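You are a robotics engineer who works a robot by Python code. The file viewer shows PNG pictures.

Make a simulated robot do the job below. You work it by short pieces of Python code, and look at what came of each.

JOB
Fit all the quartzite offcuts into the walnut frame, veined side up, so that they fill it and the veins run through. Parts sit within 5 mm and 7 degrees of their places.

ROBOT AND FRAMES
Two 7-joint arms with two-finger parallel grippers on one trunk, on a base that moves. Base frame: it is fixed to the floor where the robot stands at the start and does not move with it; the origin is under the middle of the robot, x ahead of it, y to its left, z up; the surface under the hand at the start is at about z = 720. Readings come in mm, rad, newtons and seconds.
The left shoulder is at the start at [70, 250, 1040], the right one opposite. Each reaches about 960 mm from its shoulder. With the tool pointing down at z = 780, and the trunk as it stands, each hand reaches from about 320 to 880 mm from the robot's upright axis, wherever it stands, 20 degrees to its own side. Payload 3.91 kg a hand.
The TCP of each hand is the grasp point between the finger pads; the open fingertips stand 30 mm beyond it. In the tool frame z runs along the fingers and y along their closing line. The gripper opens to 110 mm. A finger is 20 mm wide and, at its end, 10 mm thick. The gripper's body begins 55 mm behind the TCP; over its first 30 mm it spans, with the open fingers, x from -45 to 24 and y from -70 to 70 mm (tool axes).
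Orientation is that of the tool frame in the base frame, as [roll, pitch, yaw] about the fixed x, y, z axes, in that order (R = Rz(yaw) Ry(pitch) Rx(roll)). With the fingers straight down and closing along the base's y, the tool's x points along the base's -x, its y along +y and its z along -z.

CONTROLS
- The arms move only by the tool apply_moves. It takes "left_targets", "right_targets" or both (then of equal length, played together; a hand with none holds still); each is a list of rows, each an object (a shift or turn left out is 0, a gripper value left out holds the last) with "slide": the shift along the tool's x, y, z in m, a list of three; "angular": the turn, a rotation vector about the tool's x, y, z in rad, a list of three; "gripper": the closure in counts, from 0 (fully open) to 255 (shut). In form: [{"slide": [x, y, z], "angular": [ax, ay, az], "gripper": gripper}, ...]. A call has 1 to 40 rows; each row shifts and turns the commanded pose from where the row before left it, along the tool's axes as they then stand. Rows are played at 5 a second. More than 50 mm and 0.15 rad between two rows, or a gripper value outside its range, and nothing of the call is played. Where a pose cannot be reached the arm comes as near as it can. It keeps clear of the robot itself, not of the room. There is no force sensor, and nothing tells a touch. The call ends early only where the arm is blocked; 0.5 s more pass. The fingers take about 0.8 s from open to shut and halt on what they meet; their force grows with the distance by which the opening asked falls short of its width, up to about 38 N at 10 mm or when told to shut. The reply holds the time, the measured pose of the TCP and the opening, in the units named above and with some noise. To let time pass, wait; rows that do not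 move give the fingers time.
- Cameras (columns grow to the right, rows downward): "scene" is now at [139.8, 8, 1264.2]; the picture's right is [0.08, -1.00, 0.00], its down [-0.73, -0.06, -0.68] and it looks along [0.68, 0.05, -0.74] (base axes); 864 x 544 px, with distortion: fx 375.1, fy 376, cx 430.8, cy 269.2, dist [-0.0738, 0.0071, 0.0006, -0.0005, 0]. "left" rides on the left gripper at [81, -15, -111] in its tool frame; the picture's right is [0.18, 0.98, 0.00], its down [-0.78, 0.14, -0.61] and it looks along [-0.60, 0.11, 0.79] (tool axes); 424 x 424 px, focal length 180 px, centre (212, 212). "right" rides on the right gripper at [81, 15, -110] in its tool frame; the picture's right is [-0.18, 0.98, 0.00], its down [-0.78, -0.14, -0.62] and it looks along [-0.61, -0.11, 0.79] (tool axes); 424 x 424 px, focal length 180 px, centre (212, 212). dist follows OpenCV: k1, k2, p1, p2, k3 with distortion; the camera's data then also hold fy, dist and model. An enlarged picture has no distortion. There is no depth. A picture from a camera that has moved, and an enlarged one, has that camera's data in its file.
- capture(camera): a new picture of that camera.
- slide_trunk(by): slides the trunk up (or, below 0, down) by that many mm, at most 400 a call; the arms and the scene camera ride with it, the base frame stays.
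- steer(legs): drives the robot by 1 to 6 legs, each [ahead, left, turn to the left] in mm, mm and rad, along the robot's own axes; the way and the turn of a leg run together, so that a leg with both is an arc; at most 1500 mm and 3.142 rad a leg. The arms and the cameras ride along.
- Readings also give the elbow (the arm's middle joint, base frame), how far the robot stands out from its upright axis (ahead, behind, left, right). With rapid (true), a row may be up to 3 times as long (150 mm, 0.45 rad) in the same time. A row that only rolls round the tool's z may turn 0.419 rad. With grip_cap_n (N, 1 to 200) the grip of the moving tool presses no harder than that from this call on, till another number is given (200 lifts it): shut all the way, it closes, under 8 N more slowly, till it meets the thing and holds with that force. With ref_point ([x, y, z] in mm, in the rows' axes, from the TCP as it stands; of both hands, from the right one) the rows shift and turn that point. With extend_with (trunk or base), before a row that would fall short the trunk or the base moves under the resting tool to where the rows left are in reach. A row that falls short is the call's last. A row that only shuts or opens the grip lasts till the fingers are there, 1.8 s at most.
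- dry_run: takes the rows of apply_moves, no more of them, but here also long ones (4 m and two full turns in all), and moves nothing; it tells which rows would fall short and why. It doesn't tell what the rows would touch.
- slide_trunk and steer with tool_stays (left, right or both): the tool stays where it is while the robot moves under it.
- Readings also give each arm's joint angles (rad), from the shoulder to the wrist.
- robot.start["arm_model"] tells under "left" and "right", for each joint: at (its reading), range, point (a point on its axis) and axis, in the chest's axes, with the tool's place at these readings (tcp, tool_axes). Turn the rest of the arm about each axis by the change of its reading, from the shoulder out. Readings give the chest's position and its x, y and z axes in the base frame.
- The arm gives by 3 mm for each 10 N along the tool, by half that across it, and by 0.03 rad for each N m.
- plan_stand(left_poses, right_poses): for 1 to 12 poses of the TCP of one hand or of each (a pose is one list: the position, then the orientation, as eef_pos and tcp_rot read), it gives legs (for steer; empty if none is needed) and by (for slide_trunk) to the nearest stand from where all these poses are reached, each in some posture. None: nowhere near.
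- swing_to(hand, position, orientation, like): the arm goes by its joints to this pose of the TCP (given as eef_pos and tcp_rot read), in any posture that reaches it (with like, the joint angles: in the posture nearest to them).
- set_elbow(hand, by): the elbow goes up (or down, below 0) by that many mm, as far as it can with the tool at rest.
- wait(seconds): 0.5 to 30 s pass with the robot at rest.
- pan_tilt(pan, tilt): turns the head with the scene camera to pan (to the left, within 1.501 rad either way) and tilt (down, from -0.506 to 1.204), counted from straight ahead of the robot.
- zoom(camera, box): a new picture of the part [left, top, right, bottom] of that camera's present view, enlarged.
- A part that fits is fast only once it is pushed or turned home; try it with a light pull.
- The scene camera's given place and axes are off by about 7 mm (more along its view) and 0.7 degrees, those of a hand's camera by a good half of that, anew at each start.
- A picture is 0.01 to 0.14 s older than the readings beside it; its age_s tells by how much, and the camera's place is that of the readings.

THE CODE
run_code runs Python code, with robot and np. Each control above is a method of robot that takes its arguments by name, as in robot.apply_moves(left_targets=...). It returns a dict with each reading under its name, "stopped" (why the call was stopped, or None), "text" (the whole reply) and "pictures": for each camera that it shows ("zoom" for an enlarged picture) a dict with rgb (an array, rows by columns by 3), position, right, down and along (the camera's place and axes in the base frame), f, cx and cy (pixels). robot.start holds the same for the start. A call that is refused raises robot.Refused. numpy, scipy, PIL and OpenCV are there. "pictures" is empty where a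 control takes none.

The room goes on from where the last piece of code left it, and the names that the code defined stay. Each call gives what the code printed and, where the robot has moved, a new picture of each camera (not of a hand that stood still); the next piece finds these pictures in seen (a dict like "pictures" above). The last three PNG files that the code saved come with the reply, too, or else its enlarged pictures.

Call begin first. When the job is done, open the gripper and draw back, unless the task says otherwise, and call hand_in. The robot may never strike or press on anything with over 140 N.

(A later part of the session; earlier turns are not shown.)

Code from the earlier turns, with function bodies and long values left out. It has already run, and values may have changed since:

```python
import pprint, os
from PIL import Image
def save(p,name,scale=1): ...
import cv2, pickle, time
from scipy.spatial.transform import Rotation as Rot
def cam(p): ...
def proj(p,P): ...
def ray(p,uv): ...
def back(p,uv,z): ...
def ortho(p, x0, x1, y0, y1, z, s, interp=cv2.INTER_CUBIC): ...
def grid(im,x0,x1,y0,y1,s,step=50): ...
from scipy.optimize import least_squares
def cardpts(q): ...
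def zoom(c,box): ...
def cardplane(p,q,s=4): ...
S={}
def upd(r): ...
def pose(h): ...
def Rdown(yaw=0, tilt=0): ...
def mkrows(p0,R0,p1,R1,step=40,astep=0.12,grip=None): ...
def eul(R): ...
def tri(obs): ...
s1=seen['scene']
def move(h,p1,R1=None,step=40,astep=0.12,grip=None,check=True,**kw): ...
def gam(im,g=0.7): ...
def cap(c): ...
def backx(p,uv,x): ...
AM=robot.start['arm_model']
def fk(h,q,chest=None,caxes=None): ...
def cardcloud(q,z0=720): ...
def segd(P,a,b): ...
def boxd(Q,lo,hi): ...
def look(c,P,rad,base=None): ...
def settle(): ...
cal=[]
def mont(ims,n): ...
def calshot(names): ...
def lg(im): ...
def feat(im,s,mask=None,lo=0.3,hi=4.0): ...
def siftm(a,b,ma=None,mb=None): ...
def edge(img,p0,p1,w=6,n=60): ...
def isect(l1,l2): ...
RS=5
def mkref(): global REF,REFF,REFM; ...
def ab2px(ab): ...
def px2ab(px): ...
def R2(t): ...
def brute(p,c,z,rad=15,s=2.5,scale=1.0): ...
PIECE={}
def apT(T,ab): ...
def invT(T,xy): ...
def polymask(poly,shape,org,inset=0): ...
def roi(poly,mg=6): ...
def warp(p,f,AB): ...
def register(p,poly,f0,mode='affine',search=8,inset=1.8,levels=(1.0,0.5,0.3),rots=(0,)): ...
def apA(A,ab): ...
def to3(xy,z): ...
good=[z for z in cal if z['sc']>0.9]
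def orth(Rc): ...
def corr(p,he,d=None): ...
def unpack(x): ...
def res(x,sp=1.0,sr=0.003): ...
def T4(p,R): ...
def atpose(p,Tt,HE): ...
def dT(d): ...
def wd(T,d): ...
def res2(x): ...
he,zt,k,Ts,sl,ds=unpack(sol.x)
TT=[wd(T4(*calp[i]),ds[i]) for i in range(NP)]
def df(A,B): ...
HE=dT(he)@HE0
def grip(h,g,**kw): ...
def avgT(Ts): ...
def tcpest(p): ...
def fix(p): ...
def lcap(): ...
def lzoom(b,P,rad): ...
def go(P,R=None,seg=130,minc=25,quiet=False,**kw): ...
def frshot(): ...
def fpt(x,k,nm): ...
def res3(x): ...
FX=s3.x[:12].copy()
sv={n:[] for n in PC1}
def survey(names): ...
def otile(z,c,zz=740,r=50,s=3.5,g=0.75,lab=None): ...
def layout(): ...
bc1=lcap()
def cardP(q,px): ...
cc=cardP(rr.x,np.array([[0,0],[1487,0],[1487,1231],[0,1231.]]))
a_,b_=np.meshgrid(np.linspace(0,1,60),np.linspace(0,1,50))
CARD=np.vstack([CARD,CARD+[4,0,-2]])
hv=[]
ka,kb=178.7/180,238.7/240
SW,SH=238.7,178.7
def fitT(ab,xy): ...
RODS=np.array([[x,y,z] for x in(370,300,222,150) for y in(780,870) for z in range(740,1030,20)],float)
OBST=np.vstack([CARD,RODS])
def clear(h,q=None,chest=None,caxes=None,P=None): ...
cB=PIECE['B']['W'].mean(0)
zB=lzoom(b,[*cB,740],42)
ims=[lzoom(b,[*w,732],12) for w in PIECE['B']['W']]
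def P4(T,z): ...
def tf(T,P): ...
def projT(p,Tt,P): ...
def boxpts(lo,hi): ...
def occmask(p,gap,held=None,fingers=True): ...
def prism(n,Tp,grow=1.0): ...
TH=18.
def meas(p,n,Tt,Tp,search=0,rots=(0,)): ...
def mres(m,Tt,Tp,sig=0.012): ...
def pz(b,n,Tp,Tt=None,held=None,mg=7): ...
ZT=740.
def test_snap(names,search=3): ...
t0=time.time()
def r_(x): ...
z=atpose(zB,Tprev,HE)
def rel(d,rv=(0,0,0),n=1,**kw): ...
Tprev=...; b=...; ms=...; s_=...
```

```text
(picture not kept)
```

```python
fs=sorted(os.listdir('.'));print(len(fs),fs[-60:])
print([(m['n'],m['sc']) if m else None for m in ms]);print(S['left_eef_pos'],S['time'])
zz=look('scene',[600,90,740],130);save(zz,'b.png')
zf=[f for f in fs if 'zoom' in f][-30:]
save(mont([cv2.resize(np.array(Image.open(f).convert('RGB')),(200,200)) for f in zf],6),'a.png')
```

```text
10 ['.link', '.mark', '.new', '.shown', 'a.png', 'b.png', 'c.png', 'now.json', 'pics', 'printed.txt']
[('A', 0.995329737663269), ('B', 0.0689127966761589), ('D', 0.9340406656265259)]
[569.9, 114.8, 800.5] 147.3
Traceback (most recent call last):
  File "code34", line 6, in <module>
    save(mont([cv2.resize(np.array(Image.open(f).convert('RGB')),(200,200)) for f in zf],6),'a.png')
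         ~~~~^^^^^^^^^^^^^^^^^^^^^^^^^^^^^^^^^^^^^^^^^^^^^^^^^^^^^^^^^^^^^^^^^^^^^^^^^^^^^^
  File "code16", line 30, in mont
    h=max(i.shape[0] for i in ims);w=max(i.shape[1] for i in ims)
ValueError: max() iterable argument is empty
at 147 s; pictures: b.png
```

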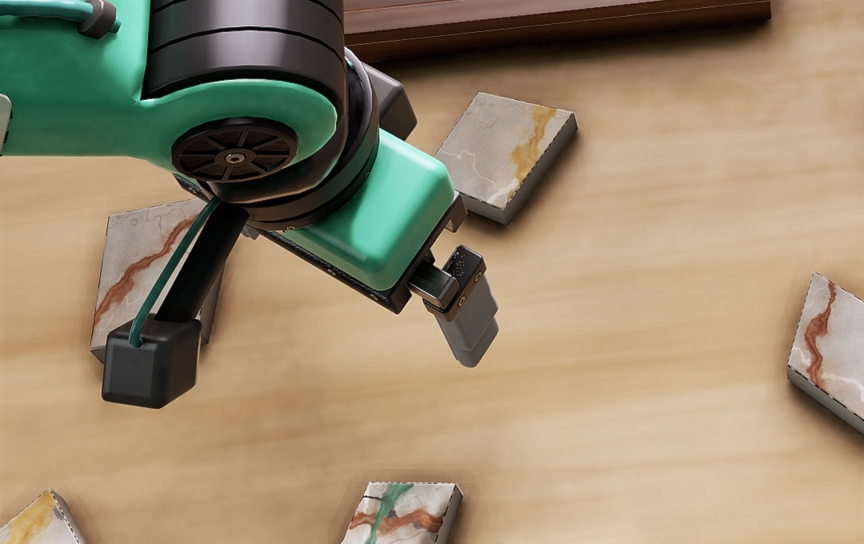

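```python
fs=sorted(os.listdir('pics'),key=lambda f:os.path.getmtime('pics/'+f));print(len(fs),fs[-50:])
lf=[f for f in fs if 'left' in f][-12:]
ims=[]
for f in lf:
    im=np.array(Image.open('pics/'+f).convert('RGB'))[:270].copy();cv2.putText(im,f,(5,260),0,0.5,(255,255,0),1);ims.append(im)
save(mont(ims,3),'a.png')
```

```text
506 ['132_zoom.png', '166_left.png', '279_right.png', '003_zoom.png', '345_zoom.png', '316_zoom.png', '102_zoom.json', '260_left.png', '180_zoom.png', '294_scene.json', '296_scene.png', '223_left.png', '186_zoom.json', '160_right.json', '136_left.json', '002_zoom.png', '079_right.json', '022_right.json', '327_zoom.json', '136_scene.png', '327_zoom.png', '306_left.json', '085_zoom.png', '279_scene.json', '352_zoom.png', '144_zoom.png', '139_scene.json', '026_left.png', '005_zoom.json', '264_zoom.json', '010_right.png', '124_zoom.png', '178_zoom.png', '341_zoom.png', '240_zoom.json', '001_scene.json', '296_right.png', '068_zoom.json', '277_left.json', '060_left.png', '373_scene.json', '296_left.json', '000_right.json', '125_zoom.json', '086_zoom.png', '019_scene.png', '149_zoom.png', '346_zoom.json', '279_left.json', '123_zoom.png']
Traceback (most recent call last):
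  File "code35", line 6, in <module>
    im=np.array(Image.open('pics/'+f).convert('RGB'))[:270].copy();cv2.putText(im,f,(5,260),0,0.5,(255,255,0),1);ims.append(im)
                ~~~~~~~~~~^^^^^^^^^^^
PIL.UnidentifiedImageError: cannot identify image file 'pics/239_left.json'
at 147 s; pictures: none, as the robot has not moved
```

```python
lf=sorted(f for f in os.listdir('pics') if f.endswith('left.png'))[-12:]
ims=[]
for f in lf:
    im=np.array(Image.open('pics/'+f).convert('RGB'))[:270].copy();cv2.putText(im,f,(5,260),0,0.5,(255,255,0),1);ims.append(im)
save(mont(ims,3),'a.png')
```

```text
at 147 s; pictures: a.png
```

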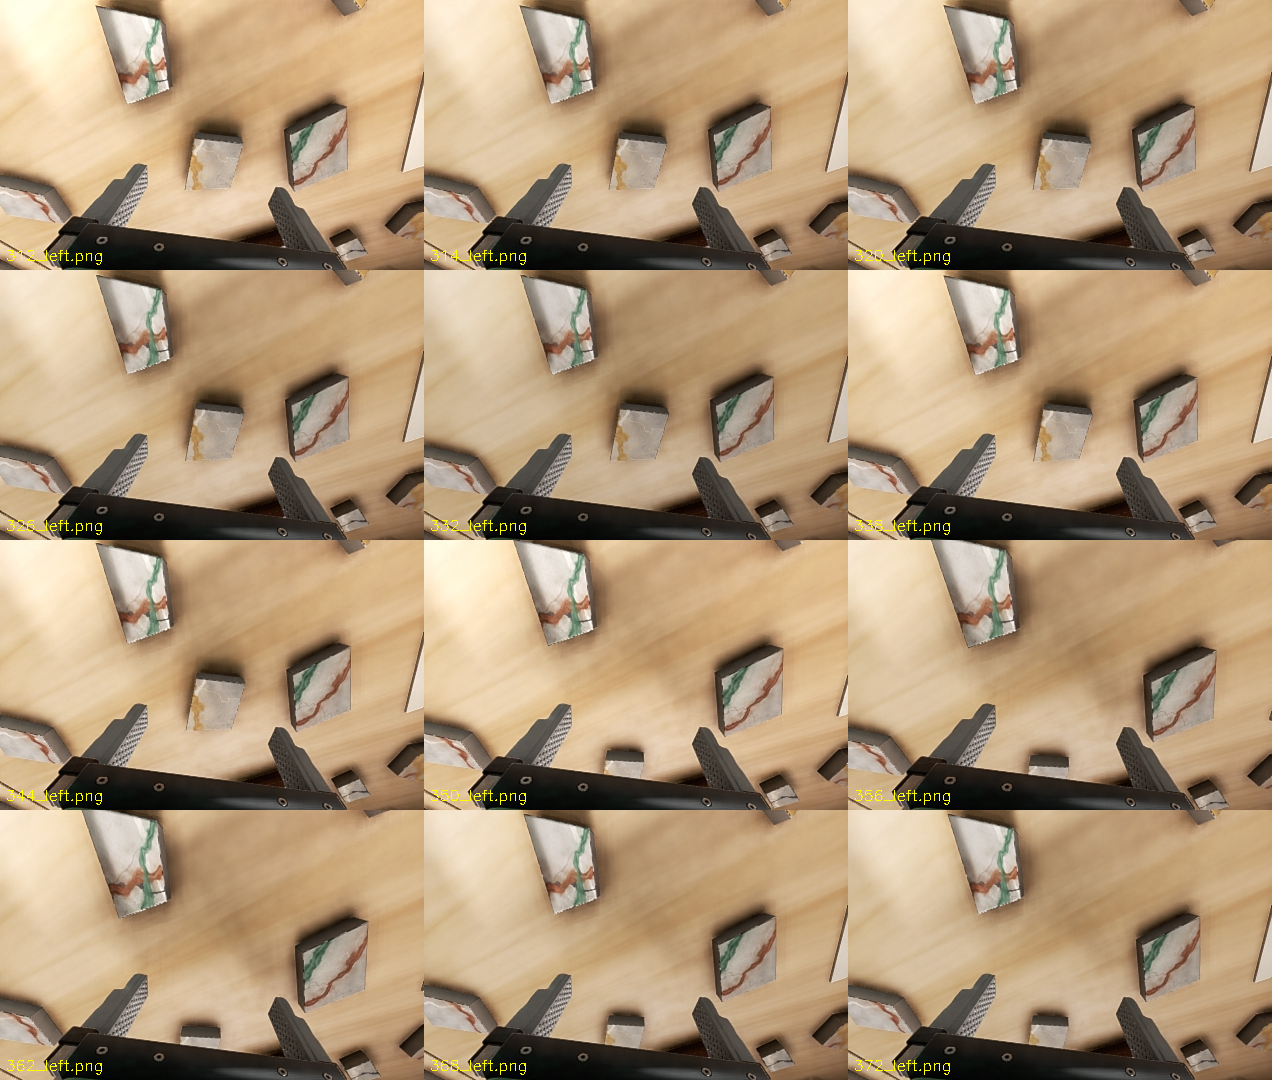

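```python
log=[]
def truth(names='AD'):
    b,ms=test_snap(names,0)
    s_=least_squares(lambda x:np.concatenate([mres(m,wd(b['Tt'],x),P4(PIECE[m['n']]['T'],ZT)) for m in ms if m and m['sc']>0.8]+[x/[2,2,2,.01,.01,.01]]),np.zeros(6),x_scale='jac')
    return wd(b['Tt'],s_.x),b,[round(m['sc'],2) for m in ms]
def trial(ds):
    global Tprev
    R=pose('left')[1];rd=T4(*pose('left'));ch=np.array(S['chest position']);q=np.array(S['left_joint angles'])
    r=upd(robot.apply_moves(left_targets=[{'slide':(R.T@np.array(d,float)/1000).tolist()} for d in ds]));rd1=T4(*pose('left'))
    Tn,b,sc=truth();e=df(Tn,Tprev);e[:3]-=np.sum(ds,0)
    print(len(ds),np.sum(ds,0),'err',e.round(2),'read-true before',df(rd,Tprev)[:3].round(2),'chest',(np.array(S['chest position'])-ch).round(1),'dq',((np.array(S['left_joint angles'])-q)*1000).round(),sc)
    log.append((ds,e,rd,Tprev,Tn,rd1));Tprev=Tn
Tprev,b,sc=truth()
for ds in ([[0.5,0,0]],[[0.5,0,0]],[[-0.5,0,0]],[[-0.5,0,0]],[[0,0.5,0]],[[0,0.5,0]],[[0,0,0.01]],[[0,0,0.01]],[[0,0,0]]*4,[[0.1,0,0]]*5,[[0,-0.1,0]]*5,[[0,0,-2]]*5,[[0,0,2]]*5,[[0,0,-10]]+[[0,0,0]]*4,[[0,0,10]]+[[0,0,0]]*4,[[2,0,0]],[[-2,0,0]]):
    trial(ds)
save(np.zeros((8,8,3),np.uint8),'a.png')
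```

```text
1 [0.5 0.  0. ] err [ 0.25  0.95 -0.26 -0.45  0.13 -0.1 ] read-true before [ 0.6   0.19 -0.46] chest [0.1 0.  0. ] dq [ 0.  2.  0. -2.  0.  2. -3.] [1.0, 0.93]
1 [0.5 0.  0. ] err [ 0.41  0.45 -0.75  0.27 -0.36  0.07] read-true before [ 0.75 -0.76  1.11] chest [0. 0. 0.] dq [-2.  0.  0. -3.  2.  3. -2.] [1.0, 0.93]
1 [-0.5  0.   0. ] err [-0.21 -0.06 -0.01  0.07  0.27 -0.04] read-true before [ 0.14 -0.51 -0.65] chest [-0.1  0.   0. ] dq [ 0.  0.  0.  0. -2. -2.  2.] [1.0, 0.93]
1 [-0.5  0.   0. ] err [ 0.41  0.38  0.51 -0.24 -0.33 -0.13] read-true before [1.04 1.05 0.36] chest [0.1 0.  0. ] dq [ 0.  2.  0.  1.  0.  0. -2.] [1.0, 0.93]
1 [0.  0.5 0. ] err [ 0.   -0.45 -0.03  0.1   0.28  0.1 ] read-true before [1.04 1.07 0.25] chest [-0.1  0.   0. ] dq [0. 0. 0. 0. 0. 0. 0.] [1.0, 0.93]
1 [0.  0.5 0. ] err [-0.14  0.04 -0.65  0.05 -0.27 -0.02] read-true before [1.04 1.13 0.29] chest [0. 0. 0.] dq [0. 0. 0. 0. 0. 2. 0.] [1.0, 0.93]
1 [0.   0.   0.01] err [0.   0.01 0.   0.03 0.05 0.  ] read-true before [ 1.47  1.28 -0.17] chest [0. 0. 0.] dq [0. 0. 0. 0. 0. 0. 0.] [1.0, 0.93]
1 [0.   0.   0.01] err [ 0.01 -0.03 -0.02  0.05  0.1  -0.02] read-true before [ 1.47  1.27 -0.18] chest [0. 0. 0.] dq [0. 0. 0. 0. 0. 0. 0.] [1.0, 0.93]
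4 [0 0 0] err [-0.01  0.01  0.01 -0.01 -0.11  0.01] read-true before [ 1.46  1.2  -0.17] chest [0. 0. 0.] dq [0. 0. 0. 0. 0. 0. 0.] [1.0, 0.93]
5 [0.5 0.  0. ] err [-0.5  -0.01 -0.   -0.    0.07 -0.  ] read-true before [ 1.46  1.29 -0.18] chest [0. 0. 0.] dq [0. 0. 0. 0. 0. 0. 0.] [1.0, 0.93]
5 [ 0.  -0.5  0. ] err [ 0.76  0.61 -0.11  0.29 -0.35  0.12] read-true before [ 1.47  1.2  -0.18] chest [0. 0. 0.] dq [ 0.  0.  0. -1.  0.  0. -2.] [1.0, 0.93]
5 [  0   0 -10] err [-0.93  0.54 -0.2   0.65  0.02 -0.06] read-true before [1.9  0.29 0.34] chest [ 0.1 -0.1  0. ] dq [-17.  -9.  -2. -21. -12.  16.  -2.] [1.0, 0.93]
5 [ 0  0 10] err [ 0.51 -0.98  0.03 -0.92  0.04  0.02] read-true before [ 0.23  1.85 -0.47] chest [-0.1  0.1  0. ] dq [ 12.   9.   7.  21.  11. -18.   2.] [1.0, 0.93]
5 [  0   0 -10] err [ 0.11 -0.14 -1.01  0.72 -0.32 -0.05] read-true before [ 0.62  0.24 -0.3 ] chest [0. 0. 0.] dq [-17. -11.  -2. -25. -11.  16.  -3.] [1.0, 0.93]
5 [ 0  0 10] err [-0.3   0.33  0.96 -0.77  0.52 -0.01] read-true before [ 0.21  0.78 -0.49] chest [0. 0. 0.] dq [ 12.  12.   7.  25.  11. -19.   1.] [1.0, 0.93]
1 [2 0 0] err [-0.09  0.18  0.38  0.21 -0.31  0.07] read-true before [ 1.41  1.25 -0.75] chest [0. 0. 0.] dq [ 2.  0.  2. -4.  3.  0. -5.] [1.0, 0.93]
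1 [-2  0  0] err [ 0.06 -0.44  0.03 -0.4   0.34 -0.17] read-true before [0.19 1.17 0.07] chest [0.1 0.  0. ] dq [-2.  0.  0.  5. -3. -2.  5.] [1.0, 0.93]
at 169 s; pictures: scene, a.png
```

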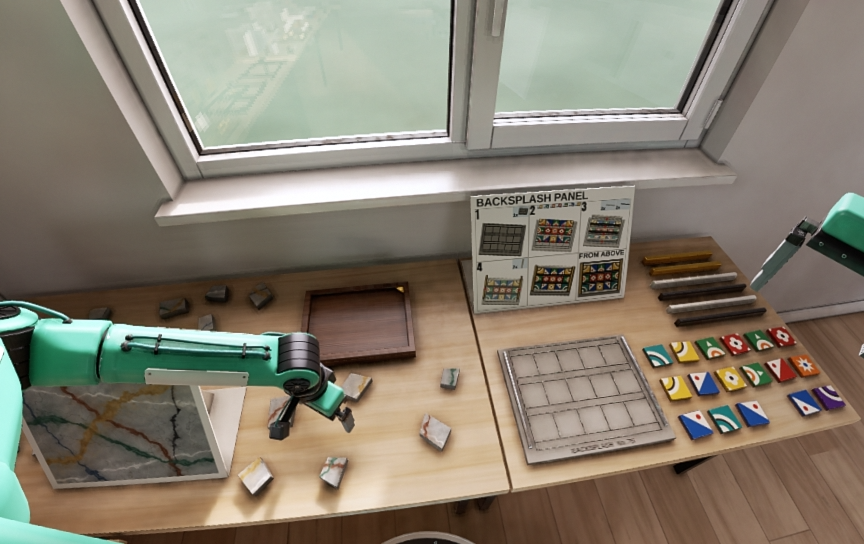

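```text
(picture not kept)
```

```python
ROWS=['QEBJ','RNGOH','ILAM','CPKDF']
def order(pl):
    # TL,TR,BR,BL in picture sense (a up, b left)
    c=pl.mean(0);ang=np.arctan2(-(pl[:,1]-c[1]),pl[:,0]-c[0]);i=np.argsort(ang);pl=pl[i];ang=ang[i]
    k=np.argmin(np.abs(ang+0.9));return np.roll(pl,-k,0)
raw={n:order(PIECE[n]['poly']) for n in PIECE}
def cutpolys(x):
    w,ins=x[:2];rl=x[2:8].reshape(3,2);cl=x[8:36].reshape(14,2);out={};k=0
    def hl(r,s): # line a = a0 + m b ; s=+1 above
        if r<0: return np.array([1,0,SH/2-ins])
        if r>2: return np.array([1,0,-SH/2+ins])
        return np.array([1,-rl[r,1],rl[r,0]+s*w/2*np.hypot(1,rl[r,1])])
    X=lambda l1,l2:np.linalg.solve([l1[:2],l2[:2]],[l1[2],l2[2]])
    for r,row in enumerate(ROWS):
        am=[67,22,-22,-67][r]
        for j,n in enumerate(row):
            vl=lambda i,s:np.array([-cl[i,1],1,cl[i,0]-cl[i,1]*am+s*w/2*np.hypot(1,cl[i,1])])
            Lf=np.array([0,1,SW/2-ins]) if j==0 else vl(k+j-1,-1)
            Rt=np.array([0,1,-SW/2+ins]) if j==len(row)-1 else vl(k+j,1)
            Tp,Bt=hl(r-1,-1),hl(r,1)
            if n=='J':
                dg=np.array([1,-1,x[36]]);out[n]=np.array([X(Tp,Lf),X(Tp,dg),X(dg,Rt),X(Bt,Rt),X(Bt,Lf)])
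            else: out[n]=np.array([X(Tp,Lf),X(Tp,Rt),X(Bt,Rt),X(Bt,Lf)])
        k+=len(row)-1
    return out
x0=[1.2,0.3,43,0,2,0,-48,0]+[v for b in(56,-5,-59,70,27,-26,-72,66,0,-66,72,19,-30,-77) for v in(b,0)]+[188]
sc_=least_squares(lambda x:np.concatenate([(cutpolys(x)[n]-raw[n]).ravel() for n in raw]),x0,loss='soft_l1',f_scale=0.25);CUT=sc_.x;print(CUT,np.std(sc_.fun))
for n,pl in cutpolys(CUT).items(): PIECE[n]['poly']=pl
def slabview(p,n,Tt,Tp,s=10,z=-0.6,mg=5,draw=True):
    m=meas(p,n,Tt,Tp,3);pl=PIECE[n]['poly']
    sol=least_squares(lambda x:np.concatenate([mres(m,Tt,Tp@dT(x)),x/[3,3,3,.01,.01,.05]]),np.zeros(6),x_scale='jac');Tp=Tp@dT(sol.x)
    lo=pl.min(0)-mg;hi=pl.max(0)+mg;u,v=np.meshgrid(np.arange(int((hi[1]-lo[1])*s)),np.arange(int((hi[0]-lo[0])*s)))
    mm=projT(p,Tt,tf(Tp,to3(np.stack([hi[0]-v/s,hi[1]-u/s],-1),z))).astype(np.float32)
    im=gam(cv2.remap(p['rgb'],mm[...,0],mm[...,1],cv2.INTER_CUBIC),0.8)
    if draw:
        px=np.stack([(hi[1]-pl[:,1])*s,(hi[0]-pl[:,0])*s],-1)
        for i in range(len(px)):
            a,b=px[i],px[(i+1)%len(px)]
            for t in(0.05,0.35,0.65,0.9): cv2.line(im,tuple(np.round((a+(b-a)*t)*16).astype(int)),tuple(np.round((a+(b-a)*(t+0.07))*16).astype(int)),(0,0,255),1,cv2.LINE_AA,4)
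    return im
ims=[]
for n,pid in (('A',5),('B',2),('D',8),('C',8)):
    z=[c for c in cal if c['name']==n and c['pid']==pid][0];Tt=TT[pid];Tp=P4(Ts['ABCDEF'.index(n)],740)
    ims.append(slabview(z,n,Tt,Tp))
save(mont(ims,2),'a.png')
```

```text
[  1.3      0.5221  43.3154   0.0579   0.9709  -0.0444 -46.2822   0.0735  54.7853   0.2823  -5.0137   0.0949 -58.5673   0.2568  68.4234   0.2102
  25.462   -0.3037 -27.0956   0.2848 -71.1136  -0.1751  65.9671   0.1242  -0.6444   0.0777 -64.7685   0.091   72.5575  -0.1623  18.6352   0.2311
 -30.09    -0.2356 -76.3385   0.1972 188.0631] 0.3370686172809758
at 169 s; pictures: a.png
```

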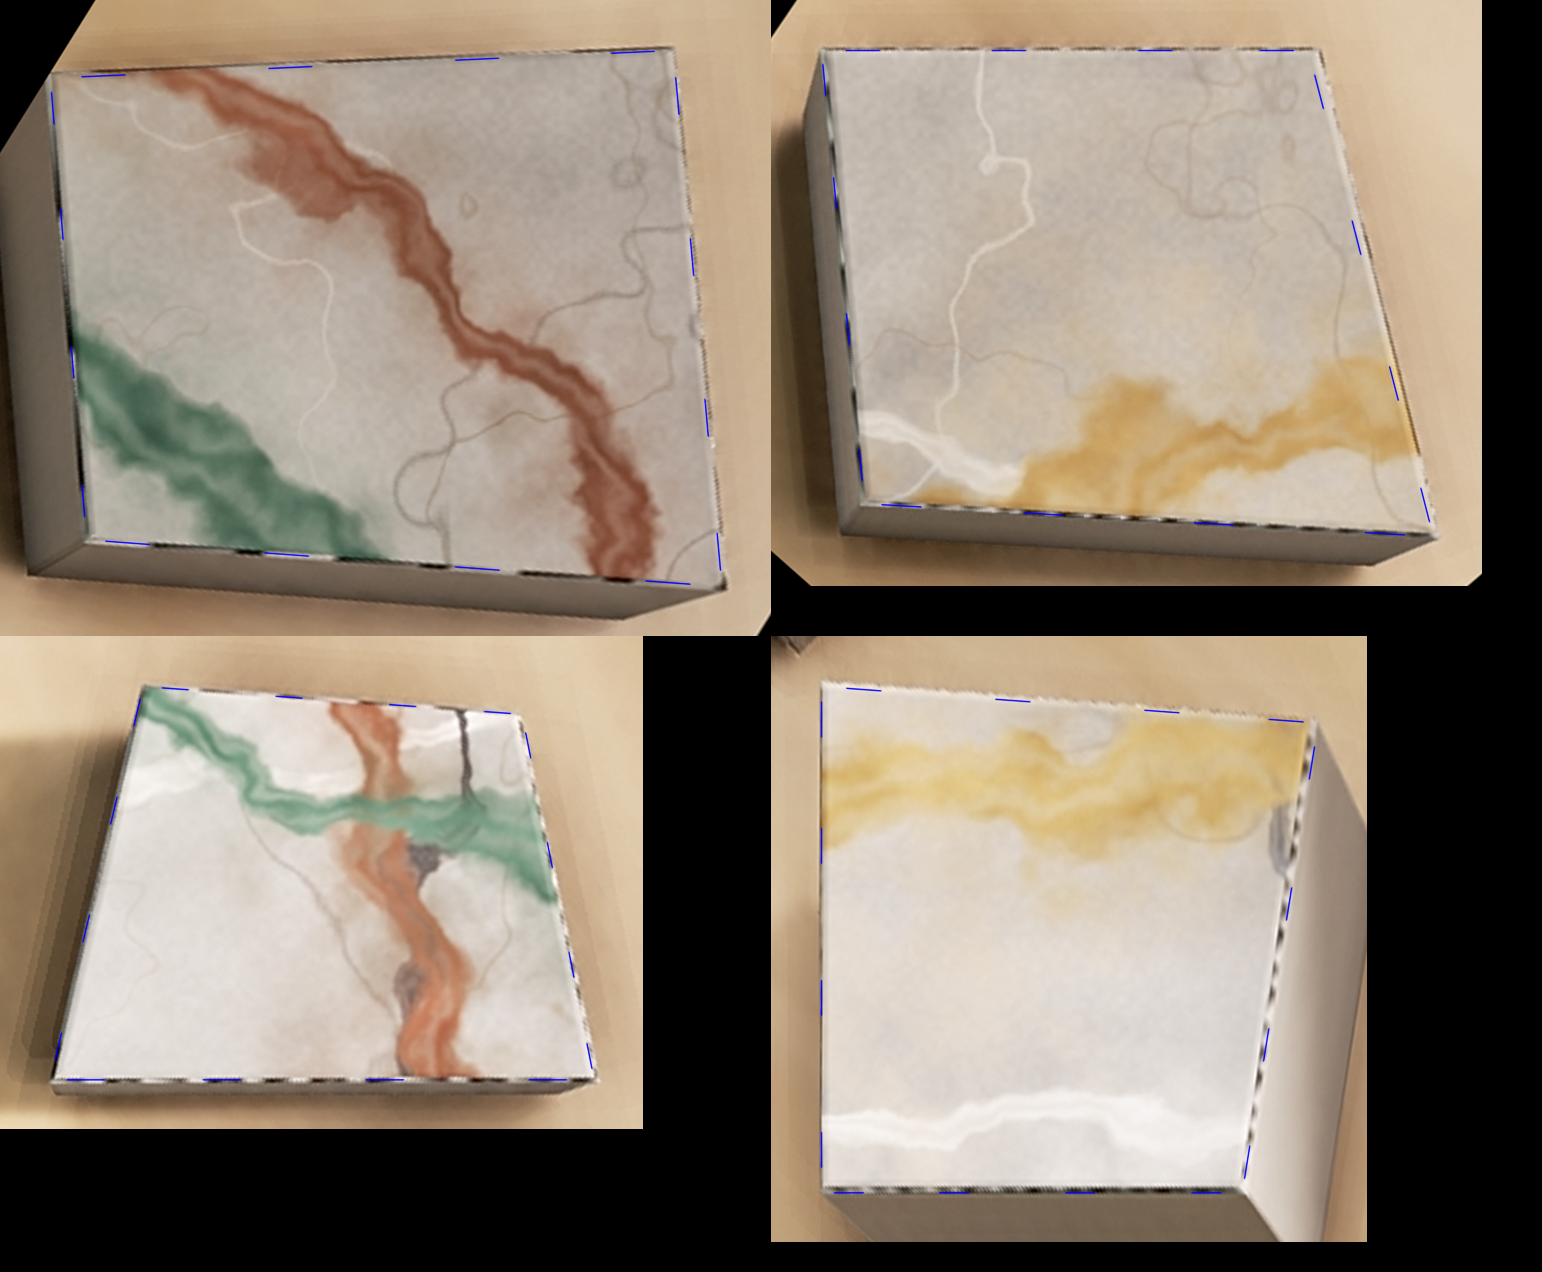

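```python
from scipy.ndimage import gaussian_filter1d
def piecepose(p,n,Tt,Tp,search=3):
    m=meas(p,n,Tt,Tp,search)
    if m is None or m['sc']<0.85: return None,m
    sol=least_squares(lambda x:np.concatenate([mres(m,Tt,Tp@dT(x)),x/[5,5,2,.004,.004,.05]]),np.zeros(6),x_scale='jac');return Tp@dT(sol.x),m
def edgeprof(p,n,Tt,Tp,zz=-0.6):
    pl=PIECE[n]['poly'];cp=tf(np.linalg.inv(Tp),(Tt@HE)[:3,3]);out=[];img=p['rgb'].astype(np.float32)
    for i in range(len(pl)):
        a,b=pl[i],pl[(i+1)%len(pl)];d=(b-a)/np.linalg.norm(b-a);nn=np.array([-d[1],d[0]]);nn*=np.sign(nn@(a-pl.mean(0)))
        tn=((cp[:2]-a)@nn)/cp[2];o=np.arange(-2.5,2.51,0.05)
        for t0,t1 in((0.06,0.5),(0.5,0.94)):
            t=np.linspace(t0,t1,60);uv=projT(p,Tt,tf(Tp,to3(a+t[:,None,None]*(b-a)+o[None,:,None]*nn,zz))).astype(np.float32)
            if uv.min()<1 or uv.max()>422: continue
            if cv2.remap(p['occ'],uv[...,0],uv[...,1],cv2.INTER_NEAREST).any(): continue
            v=cv2.remap(img,uv[...,0],uv[...,1],cv2.INTER_CUBIC)
            out.append(dict(n=n,i=i,t=(t0+t1)/2,tn=tn,o=o,mean=v.mean(0),sd=v.mean(2).std(0),pt=a+(t0+t1)/2*(b-a),nn=nn,res=p['f']/np.linalg.norm(cp-[*a,0])))
    return out
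EP=[];VIEWS=[]
for z in good:
    n=z['name'];z['occ']=occmask(z,110);Tt=TT[z['pid']];Tp,m=piecepose(z,n,Tt,P4(Ts['ABCDEF'.index(n)],740),0)
    if Tp is not None: VIEWS.append((z,n,Tt,Tp))
for n in sv:
    for z in sv[n]:
        z['occ']=occmask(z,110);Tp,m=piecepose(z,n,z['Tt'],P4(PIECE[n]['T'],740),5)
        if Tp is not None: VIEWS.append((z,n,z['Tt'],Tp))
for v in VIEWS: EP+=edgeprof(*v)
print(len(VIEWS),len(EP))
sel=sorted([e for e in EP if e['n'] in 'AB' and e['res']>3.3],key=lambda e:(e['n'],e['i'],e['tn']))
ims=[]
for key in sorted({(e['n'],e['i']) for e in sel}):
    rows=[]
    for e in sel:
        if (e['n'],e['i'])==key:
            im=cv2.resize(np.clip(e['mean'][None],0,255).astype(np.uint8),(303,22),interpolation=cv2.INTER_NEAREST);cv2.putText(im,f"{key[0]}{key[1]} {e['tn']:.2f}",(2,15),0,0.4,(0,0,255),1);im[:4,151]=255,0,0;im[:3,181]=0,0,255;im[:3,121]=0,0,255;rows.append(im)
    ims.append(np.vstack(rows))
save(mont(ims,4),'a.png',1.2)
```

```text
51 392
at 169 s; pictures: a.png
```

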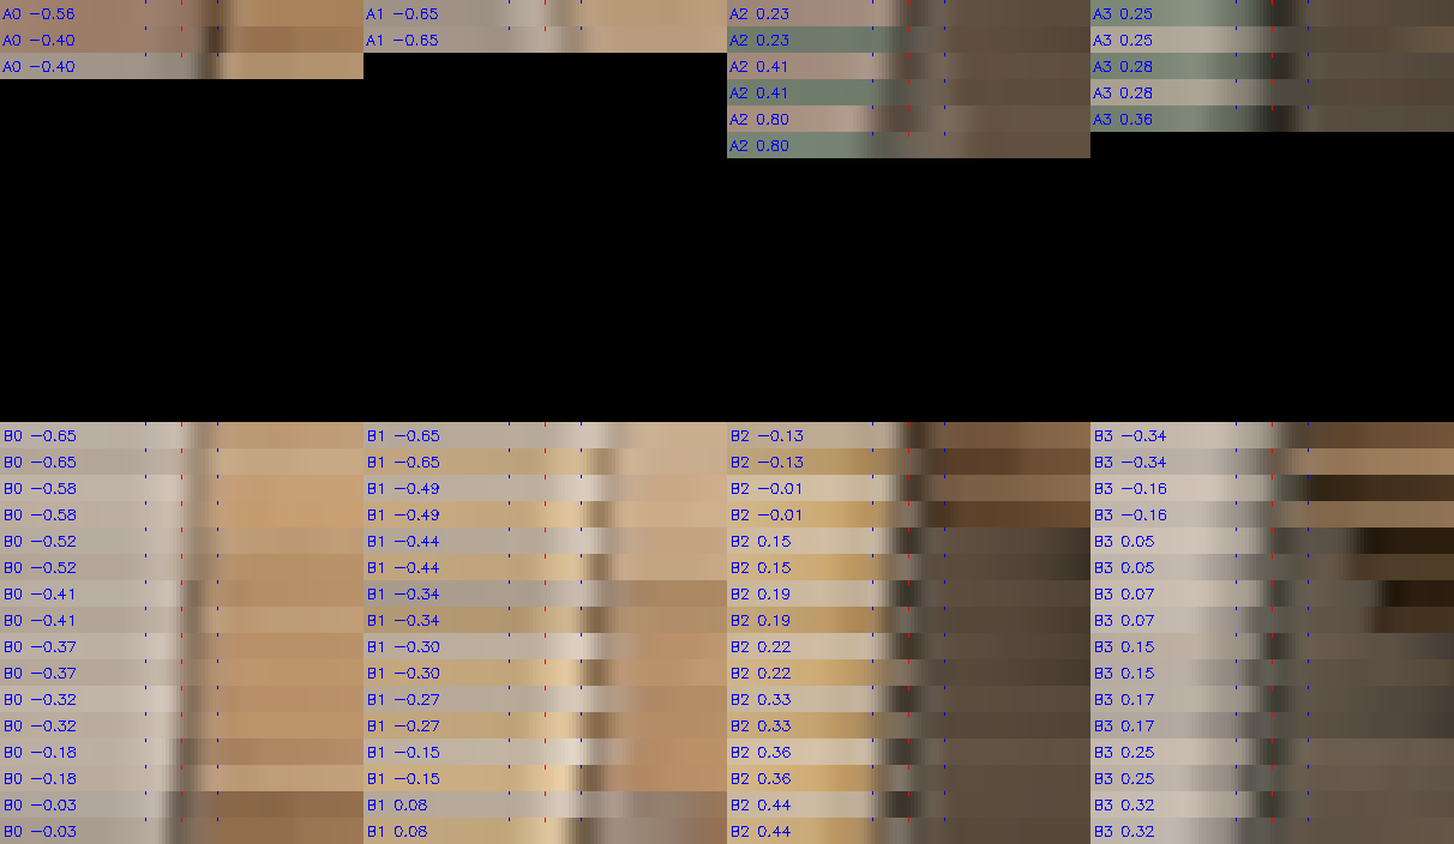

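```python
def bandc(e):
    o=e['o'];L=np.log(e['mean'].mean(1)+5);sd=e['sd']/(e['mean'].mean(1)+5)
    r=gaussian_filter1d(L,3.5,order=2)*3.5**2   # ridge (dark line)
    s=gaussian_filter1d(sd,2)-gaussian_filter1d(sd,10)
    sc=r+0.7*s;sc[np.abs(o-0.1)>1.3]=-9
    if e['tn']>0.0:  # side visible: use dashes only
        sc=s.copy();sc[np.abs(o-0.1)>1.3]=-9
    k=sc.argmax();return o[k],sc[k]
def fitcuts():
    global CUT
    D=[]
    for e in EP:
        c,s=bandc(e)
        if s>0.012 and abs(e['tn'])<0.7: D.append((e['n'],e['i'],e['pt']+e['nn']*(c+0.42*e['tn']+0.27),min(e['res'],5)/4,e['tn']))
    def rs(x):
        PL=cutpolys(x);out=[]
        for n,i,pt,w,tn in D:
            pl=PL[n];a,b=pl[i],pl[(i+1)%len(pl)];d=(b-a)/np.linalg.norm(b-a);nn=np.array([-d[1],d[0]]);nn*=np.sign(nn@(a-pl.mean(0)));out.append((pt-a)@nn*w)
        return np.array(out)
    s=least_squares(lambda x:np.concatenate([rs(x),(x-CUT)*0.02]),CUT,loss='soft_l1',f_scale=0.08);r=rs(s.x)
    print(len(D),'kerf',s.x[0],'inset',s.x[1],'mad',np.median(np.abs(r)),'change',np.abs(s.x-CUT).round(2))
    tn=np.array([d[4] for d in D]);print('neg',np.median(r[tn<-0.05]),'pos',np.median(r[tn>0.05]))
    for n in 'QEBJRNGOHILAMCPKDF':
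        print(n,[np.round(np.median([rr/d[3] for rr,d in zip(r,D) if d[0]==n and d[1]==i] or [np.nan]),2).item() for i in range(len(PIECE[n]['poly']))],end='; ')
    CUT=s.x
    for n,pl in cutpolys(CUT).items(): PIECE[n]['poly']=pl
fitcuts()
ims=[]
for n in 'ABGLHR':
    v=[v for v in VIEWS if v[1]==n];v=min(v,key=lambda v:np.linalg.norm(v[2][:3,3]-v[3][:3,3]+0*v[3][:3,3]) if 0 else np.linalg.norm(v[2][:3,3]-tf(v[3],to3(PIECE[n]['poly'].mean(0),0))))
    ims.append(slabview(v[0],n,v[2],v[3],s=8,z=-0.5))
save(mont(ims,2),'a.png')
```

```text
382 kerf 0.4745416878909154 inset 0.22729808402364388 mad 0.02644971481982445 change [0.83 0.29 0.16 0.   0.19 0.   0.1  0.   0.28 0.   0.13 0.01 0.53 0.01 0.16 0.01 0.25 0.01 0.06 0.01 0.23 0.01 0.71 0.01 0.09 0.01 0.08 0.01 0.28
 0.01 0.06 0.   0.12 0.   0.33 0.02 0.92]
neg 0.0066788197457499105 pos -0.00395388157701593
Q [0.24, -0.01, -0.04, 0.11]; E [0.02, -0.06, 0.02, -0.0]; B [-0.02, 0.01, 0.01, -0.01]; J [0.18, 0.01, 0.1, 0.07, -0.14]; R [0.25, 0.02, -0.06, -0.11]; N [-0.07, -0.02, -0.02, 0.08]; G [-0.03, 0.31, -0.02, -0.02]; O [0.22, -0.04, 0.05, 0.13]; H [0.03, 0.02, -0.04, 0.0]; I [0.02, 0.09, 0.31, 0.02]; L [-0.05, -0.04, 0.29, 0.09]; A [-0.0, -0.02, -0.13, 0.01]; M [0.05, 0.14, 0.07, -0.06]; C [-0.06, 0.01, -0.01, -0.18]; P [0.17, 0.09, 0.01, 0.15]; K [-0.0, 0.77, 0.22, 0.08]; D [-0.01, -0.01, 0.08, 0.04]; F [-0.1, -0.15, -0.02, -0.22];
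at 169 s; pictures: a.png
```

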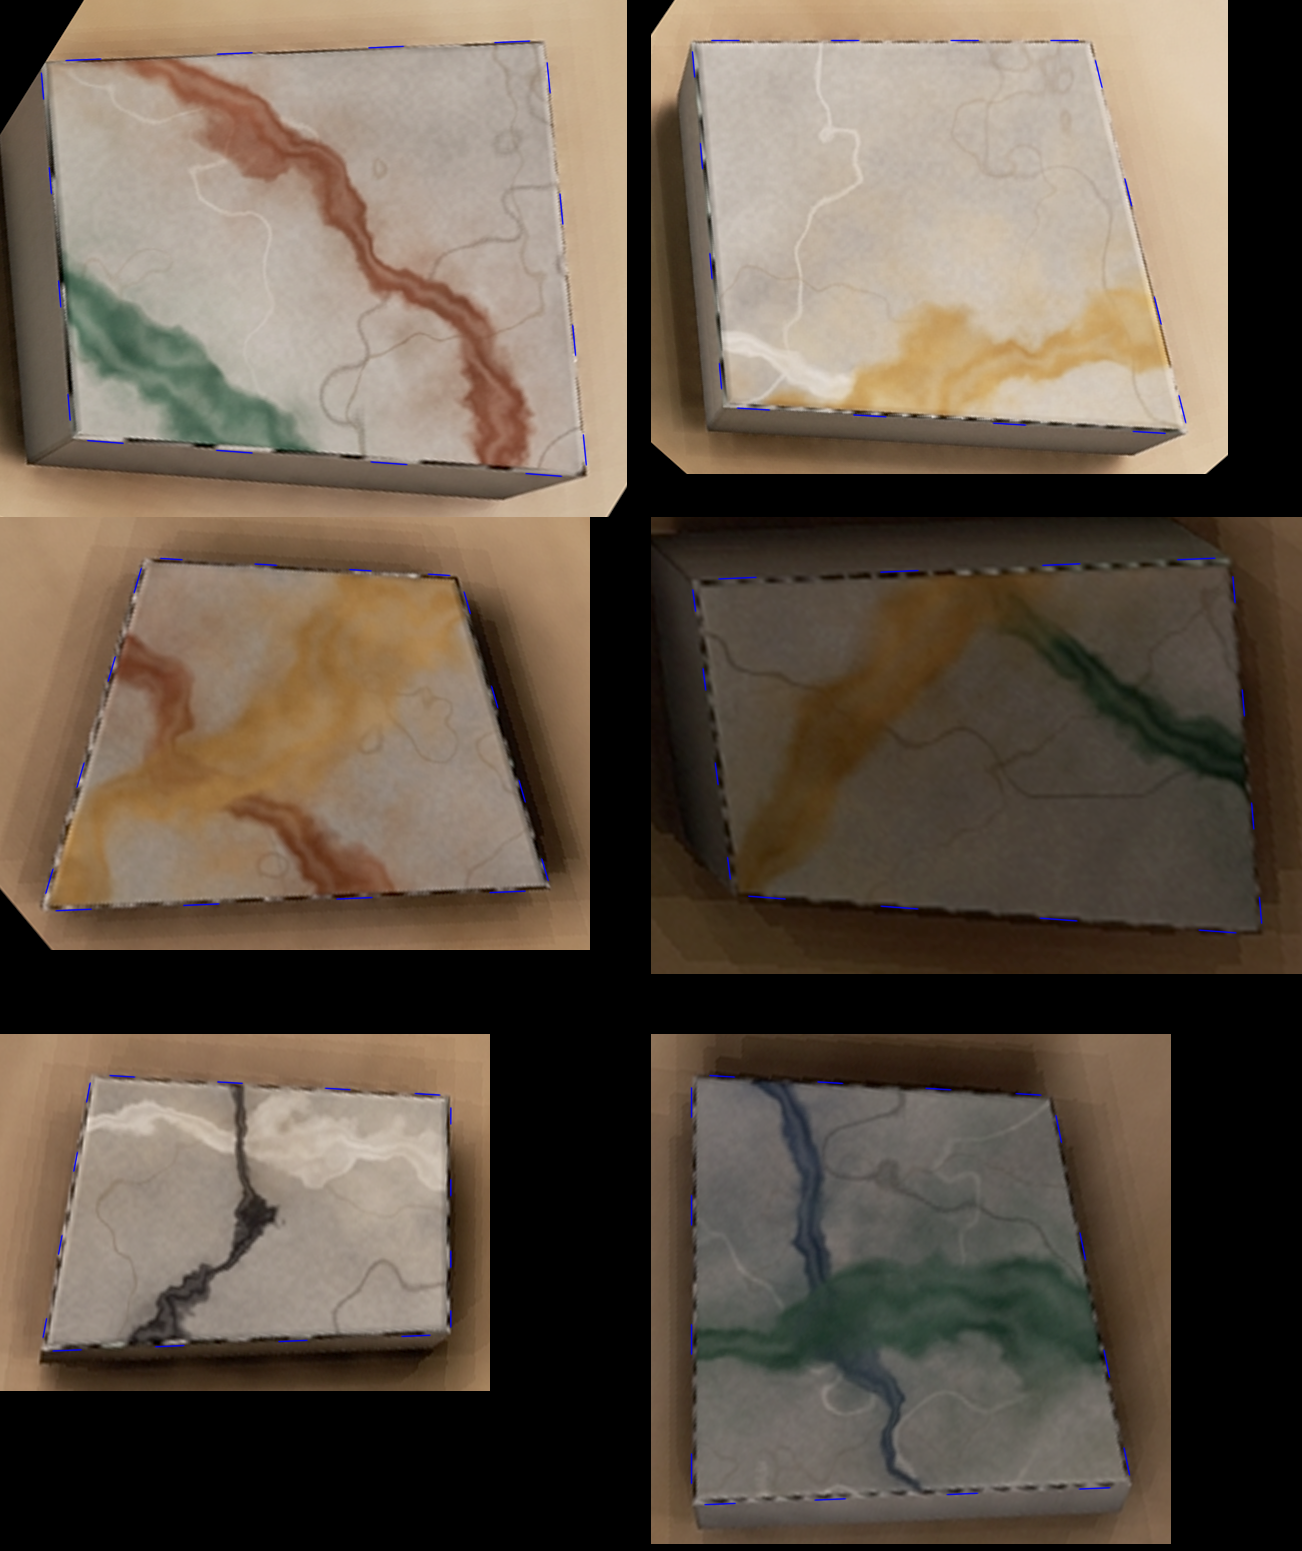

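```python
go([575,100,930],Rdown(-0.6))
def centroid(pl):
    x,y=pl.T;x1,y1=np.roll(x,-1),np.roll(y,-1);c=x*y1-x1*y;return np.array([((x+x1)*c).sum(),((y+y1)*c).sum()])/(3*c.sum())
def inward(pl,i):
    a,b=pl[i],pl[(i+1)%len(pl)];d=(b-a)/np.linalg.norm(b-a);nn=np.array([-d[1],d[0]]);return nn*np.sign(nn@(pl.mean(0)-a))
def graspgeom(n,sides=None):
    pl=PIECE[n]['poly'];i,j=sides or ((0,2) if n!='J' else (0,3));n1,n2=inward(pl,i),inward(pl,j)
    y=(n2-n1)/np.linalg.norm(n2-n1);x=np.array([y[1],-y[0]]);c=centroid(pl)
    rng=[sorted([(pl[k]-c)@x,(pl[(k+1)%len(pl)]-c)@x]) for k in(i,j)];lo=max(r[0] for r in rng)+11;hi=min(r[1] for r in rng)-11
    wide=np.sign((n1+n2)@x);s=np.clip(-2.5*wide,lo,hi) if lo<hi else (lo+hi)/2;c=c+s*x
    t1=((pl[i]-c)@n1)/(y@n1);t2=((pl[j]-c)@n2)/(y@n2)
    return dict(c=c+y*(t1+t2)/2,ang=np.arctan2(y[1],y[0])-np.pi/2,w=abs(t1-t2),wedge=np.degrees(np.arccos(-n1@n2)),s=s)
def wrap(a): return (a+np.pi)%(2*np.pi)-np.pi
for n in PIECE:
    g=graspgeom(n);print(n,apT(PIECE[n]['T'],g['c']).round(),'yaw',wrap(g['ang']+PIECE[n]['T'][0]).round(2),'w',g['w'].round(1),'wedge',g['wedge'].round(1),round(g['s'],1),'| lateral',graspgeom(n,(1,3) if n!='J' else (2,4))['wedge'].round(1))
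LIM=np.array(AM['left']['range'])
def chestpose(st):
    Rz=Rot.from_euler('z',st[2]).as_matrix();return np.array([st[0],st[1],st[3]])+Rz@[4.5,0,0],Rz@Rot.from_euler('y',0.004).as_matrix()
def ik(P,R,st,q0,q3=None,it=60):
    ch,ax=chestpose(st);q=np.array(q0,float)
    if q3 is not None:q[2]=q3
    for k in range(it):
        t,Rt,pts,axs=fk('left',q,ch,ax);e=np.concatenate([(P-t)/500,Rot.from_matrix(R@Rt.T).as_rotvec()])
        if np.linalg.norm(e)<1e-3: return q
        J=np.vstack([np.cross(axs,t-pts).T/500,axs.T])
        if q3 is not None:J[:,2]=0
        dq=J.T@np.linalg.solve(J@J.T+1e-3*np.eye(6),e);q=np.clip(q+dq*min(1,0.4/np.abs(dq).max()),LIM[:,0]+0.02,LIM[:,1]-0.02)
    return None
def evalpose(P,yaw,st,q3s=(-1.0,-1.5,-2.0)):
    out=[]
    for q3 in q3s:
        q=None
        for q7 in(wrap(0.6-(yaw-st[2])),):
            q=ik(np.array(P,float),Rdown(yaw),st,[1.3,0.6,q3,1.4,1.3,-1.2,np.clip(q7,-2.9,2.9)],q3)
        if q is None: out.append(None);continue
        ch,ax=chestpose(st);c=clear('left',q,ch,ax);out.append((min(c.values()),min(c,key=c.get),round(q[6],1)))
    return out
print(S['left_joint angles'],S['robot x, y, heading'],S['chest position'])
for st in([290,150,-0.1,1350],[200,100,-0.2,1330]):
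    print(st)
    for n in PIECE:
        g=graspgeom(n);c=apT(PIECE[n]['T'],g['c']);y=g['ang']+PIECE[n]['T'][0];cf=apT(FX[:3],g['c'])
        print(n,[(round(wrap(y+k),1),evalpose([*c,765],wrap(y+k),st,(-1.5,))[0]) for k in(0,np.pi)],'place',evalpose([*cf,790],-1.6,st,(-1.5,)))
```

```text
at [574.1 101.3 930.9] err [ 0.9 -1.3 -0.9] {'upper': 183, 'fore': 146, 'wrist': 181, 'hand': 141}
A [601. 218.] yaw -0.07 w 50.7 wedge 6.7 -2.5 | lateral 0.8
B [567. 121.] yaw -0.69 w 47.2 wedge 3.4 -2.5 | lateral 9.1
C [478. 259.] yaw -0.9 w 49.5 wedge 4.3 2.5 | lateral 8.7
D [471. 109.] yaw -0.43 w 38.3 wedge 4.3 2.5 | lateral 25.2
E [509. -96.] yaw -2.32 w 43.8 wedge 3.4 -2.5 | lateral 10.9
F [ 617. -152.] yaw 2.74 w 34.9 wedge 4.3 2.5 | lateral 12.2
G [762. 328.] yaw 2.62 w 41.6 wedge 5.8 2.5 | lateral 32.6
H [778. 245.] yaw -2.88 w 32.1 wedge 5.8 2.5 | lateral 10.5
I [864. 434.] yaw -2.91 w 36.0 wedge 6.7 -2.5 | lateral 7.4
J [938. 305.] yaw 0.57 w 50.4 wedge 3.4 -2.5 | lateral 14.0
K [969. 427.] yaw 1.39 w 41.9 wedge 4.3 2.5 | lateral 26.2
L [937. 537.] yaw 1.73 w 43.0 wedge 6.7 -2.5 | lateral 2.7
M [757. 573.] yaw 2.59 w 57.6 wedge 6.7 -2.5 | lateral 5.6
N [751. 737.] yaw -1.12 w 46.3 wedge 5.8 2.5 | lateral 28.0
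O [942. 744.] yaw -1.5 w 36.7 wedge 5.8 2.5 | lateral 26.7
P [874. 821.] yaw -1.33 w 45.7 wedge 4.3 2.5 | lateral 21.9
Q [609. 734.] yaw 0.23 w 40.1 wedge 3.4 -2.5 | lateral 15.8
R [603. 834.] yaw 0.54 w 51.1 wedge 5.8 2.5 | lateral 11.6
[1.239, 0.955, -1.738, 2.173, 1.15, -1.326, 0.932] [107.9, -12.0, -0.241] [111.3, -14.8, 1300.8]
[290, 150, -0.1, 1350]
A [(np.float64(-0.1), (-18, 'fore', np.float64(1.4))), (np.float64(3.1), (-18, 'fore', np.float64(-1.7)))] place [(26, 'upper', np.float64(-0.3))]
B [(np.float64(-0.7), (1, 'fore', np.float64(0.9))), (np.float64(2.5), (1, 'fore', np.float64(-2.3)))] place [(65, 'upper', np.float64(-0.5))]
C [(np.float64(-0.9), (2, 'hand', np.float64(0.7))), (np.float64(2.2), (2, 'hand', np.float64(-2.5)))] place [(9, 'fore', np.float64(-0.2))]
D [(np.float64(-0.4), (63, 'fore', np.float64(1.2))), (np.float64(2.7), (63, 'fore', np.float64(-2.0)))] place [(5, 'upper', np.float64(-0.2))]
E [(np.float64(-2.3), None), (np.float64(0.8), (48, 'upper', np.float64(2.4)))] place [(63, 'upper', np.float64(-0.5))]
F [(np.float64(2.7), None), (np.float64(-0.4), None)] place [(8, 'upper', np.float64(-0.2))]
G [(np.float64(2.6), (12, 'fore', np.float64(-2.5))), (np.float64(-0.5), (12, 'fore', np.float64(0.6)))] place [(45, 'upper', np.float64(-0.4))]
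H [(np.float64(-2.9), (13, 'fore', np.float64(-1.7))), (np.float64(0.3), (12, 'fore', np.float64(1.5)))] place [(59, 'upper', np.float64(-0.4))]
I [(np.float64(-2.9), (55, 'fore', np.float64(-2.1))), (np.float64(0.2), (55, 'fore', np.float64(1.0)))] place [(32, 'upper', np.float64(-0.3))]
J [(np.float64(0.6), (77, 'upper', np.float64(1.3))), (np.float64(-2.6), None)] place [(83, 'upper', np.float64(-0.6))]
K [(np.float64(1.4), None), (np.float64(-1.8), (92, 'upper', np.float64(-1.2)))] place [(5, 'upper', np.float64(-0.2))]
L [(np.float64(1.7), None), (np.float64(-1.4), (80, 'fore', np.float64(-1.0)))] place [(27, 'upper', np.float64(-0.3))]
M [(np.float64(2.6), None), (np.float64(-0.5), (5, 'fore', np.float64(0.1)))] place [(30, 'upper', np.float64(-0.3))]
N [(np.float64(-1.1), (37, 'fore', np.float64(-1.0))), (np.float64(2.0), None)] place [(45, 'upper', np.float64(-0.4))]
O [(np.float64(-1.5), (79, 'fore', np.float64(-1.9))), (np.float64(1.6), None)] place [(47, 'upper', np.float64(-0.4))]
P [(np.float64(-1.3), (75, 'fore', np.float64(-1.8))), (np.float64(1.8), None)] place [(8, 'fore', np.float64(-0.2))]
Q [(np.float64(0.2), (0, 'hand', np.float64(0.6))), (np.float64(-2.9), (0, 'hand', np.float64(-2.5)))] place [(64, 'upper', np.float64(-0.5))]
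R [(np.float64(0.5), (83, 'hand', np.float64(0.3))), (np.float64(-2.6), None)] place [(48, 'upper', np.float64(-0.4))]
[200, 100, -0.2, 1330]
A [(np.float64(-0.1), (-8, 'fore', np.float64(1.4))), (np.float64(3.1), (-8, 'fore', np.float64(-1.8)))] place [(37, 'fore', np.float64(-0.4))]
B [(np.float64(-0.7), (16, 'fore', np.float64(0.9))), (np.float64(2.5), (16, 'fore', np.float64(-2.3)))] place [(67, 'upper', np.float64(-0.7))]
C [(np.float64(-0.9), (2, 'hand', np.float64(0.7))), (np.float64(2.2), (2, 'hand', np.float64(-2.5)))] place [(18, 'fore', np.float64(-0.4))]
D [(np.float64(-0.4), (62, 'fore', np.float64(1.2))), (np.float64(2.7), (61, 'fore', np.float64(-1.9)))] place [(23, 'fore', np.float64(-0.3))]
E [(np.float64(-2.3), None), (np.float64(0.8), (35, 'upper', np.float64(2.5)))] place [(65, 'upper', np.float64(-0.7))]
F [(np.float64(2.7), (65, 'upper', np.float64(-2.1))), (np.float64(-0.4), (65, 'upper', np.float64(1.1)))] place [(26, 'upper', np.float64(-0.3))]
G [(np.float64(2.6), (10, 'fore', np.float64(-2.7))), (np.float64(-0.5), (9, 'fore', np.float64(0.5)))] place [(52, 'fore', np.float64(-0.5))]
H [(np.float64(-2.9), (20, 'fore', np.float64(-1.8))), (np.float64(0.3), (20, 'fore', np.float64(1.3)))] place [(70, 'upper', np.float64(-0.5))]
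I [(np.float64(-2.9), (51, 'fore', np.float64(-2.4))), (np.float64(0.2), (51, 'fore', np.float64(0.8)))] place [(33, 'fore', np.float64(-0.5))]
J [(np.float64(0.6), (70, 'fore', np.float64(1.1))), (np.float64(-2.6), None)] place [(96, 'upper', np.float64(-0.7))]
K [(np.float64(1.4), None), (np.float64(-1.8), (77, 'fore', np.float64(-1.6)))] place [(15, 'fore', np.float64(-0.3))]
L [(np.float64(1.7), None), (np.float64(-1.4), (66, 'fore', np.float64(-1.4)))] place [(31, 'fore', np.float64(-0.4))]
M [(np.float64(2.6), None), (np.float64(-0.5), (0, 'fore', np.float64(-0.1)))] place [(42, 'upper', np.float64(-0.4))]
N [(np.float64(-1.1), (19, 'fore', np.float64(-1.3))), (np.float64(2.0), None)] place [(50, 'fore', np.float64(-0.5))]
O [(np.float64(-1.5), None), (np.float64(1.6), None)] place [(53, 'upper', np.float64(-0.5))]
P [(np.float64(-1.3), None), (np.float64(1.8), None)] place [(14, 'fore', np.float64(-0.3))]
Q [(np.float64(0.2), (0, 'hand', np.float64(0.2))), (np.float64(-2.9), (0, 'hand', np.float64(-2.9)))] place [(67, 'fore', np.float64(-0.7))]
R [(np.float64(0.5), (83, 'hand', np.float64(-0.0))), (np.float64(-2.6), None)] place [(50, 'fore', np.float64(-0.6))]
at 171 s; pictures: scene, left
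```

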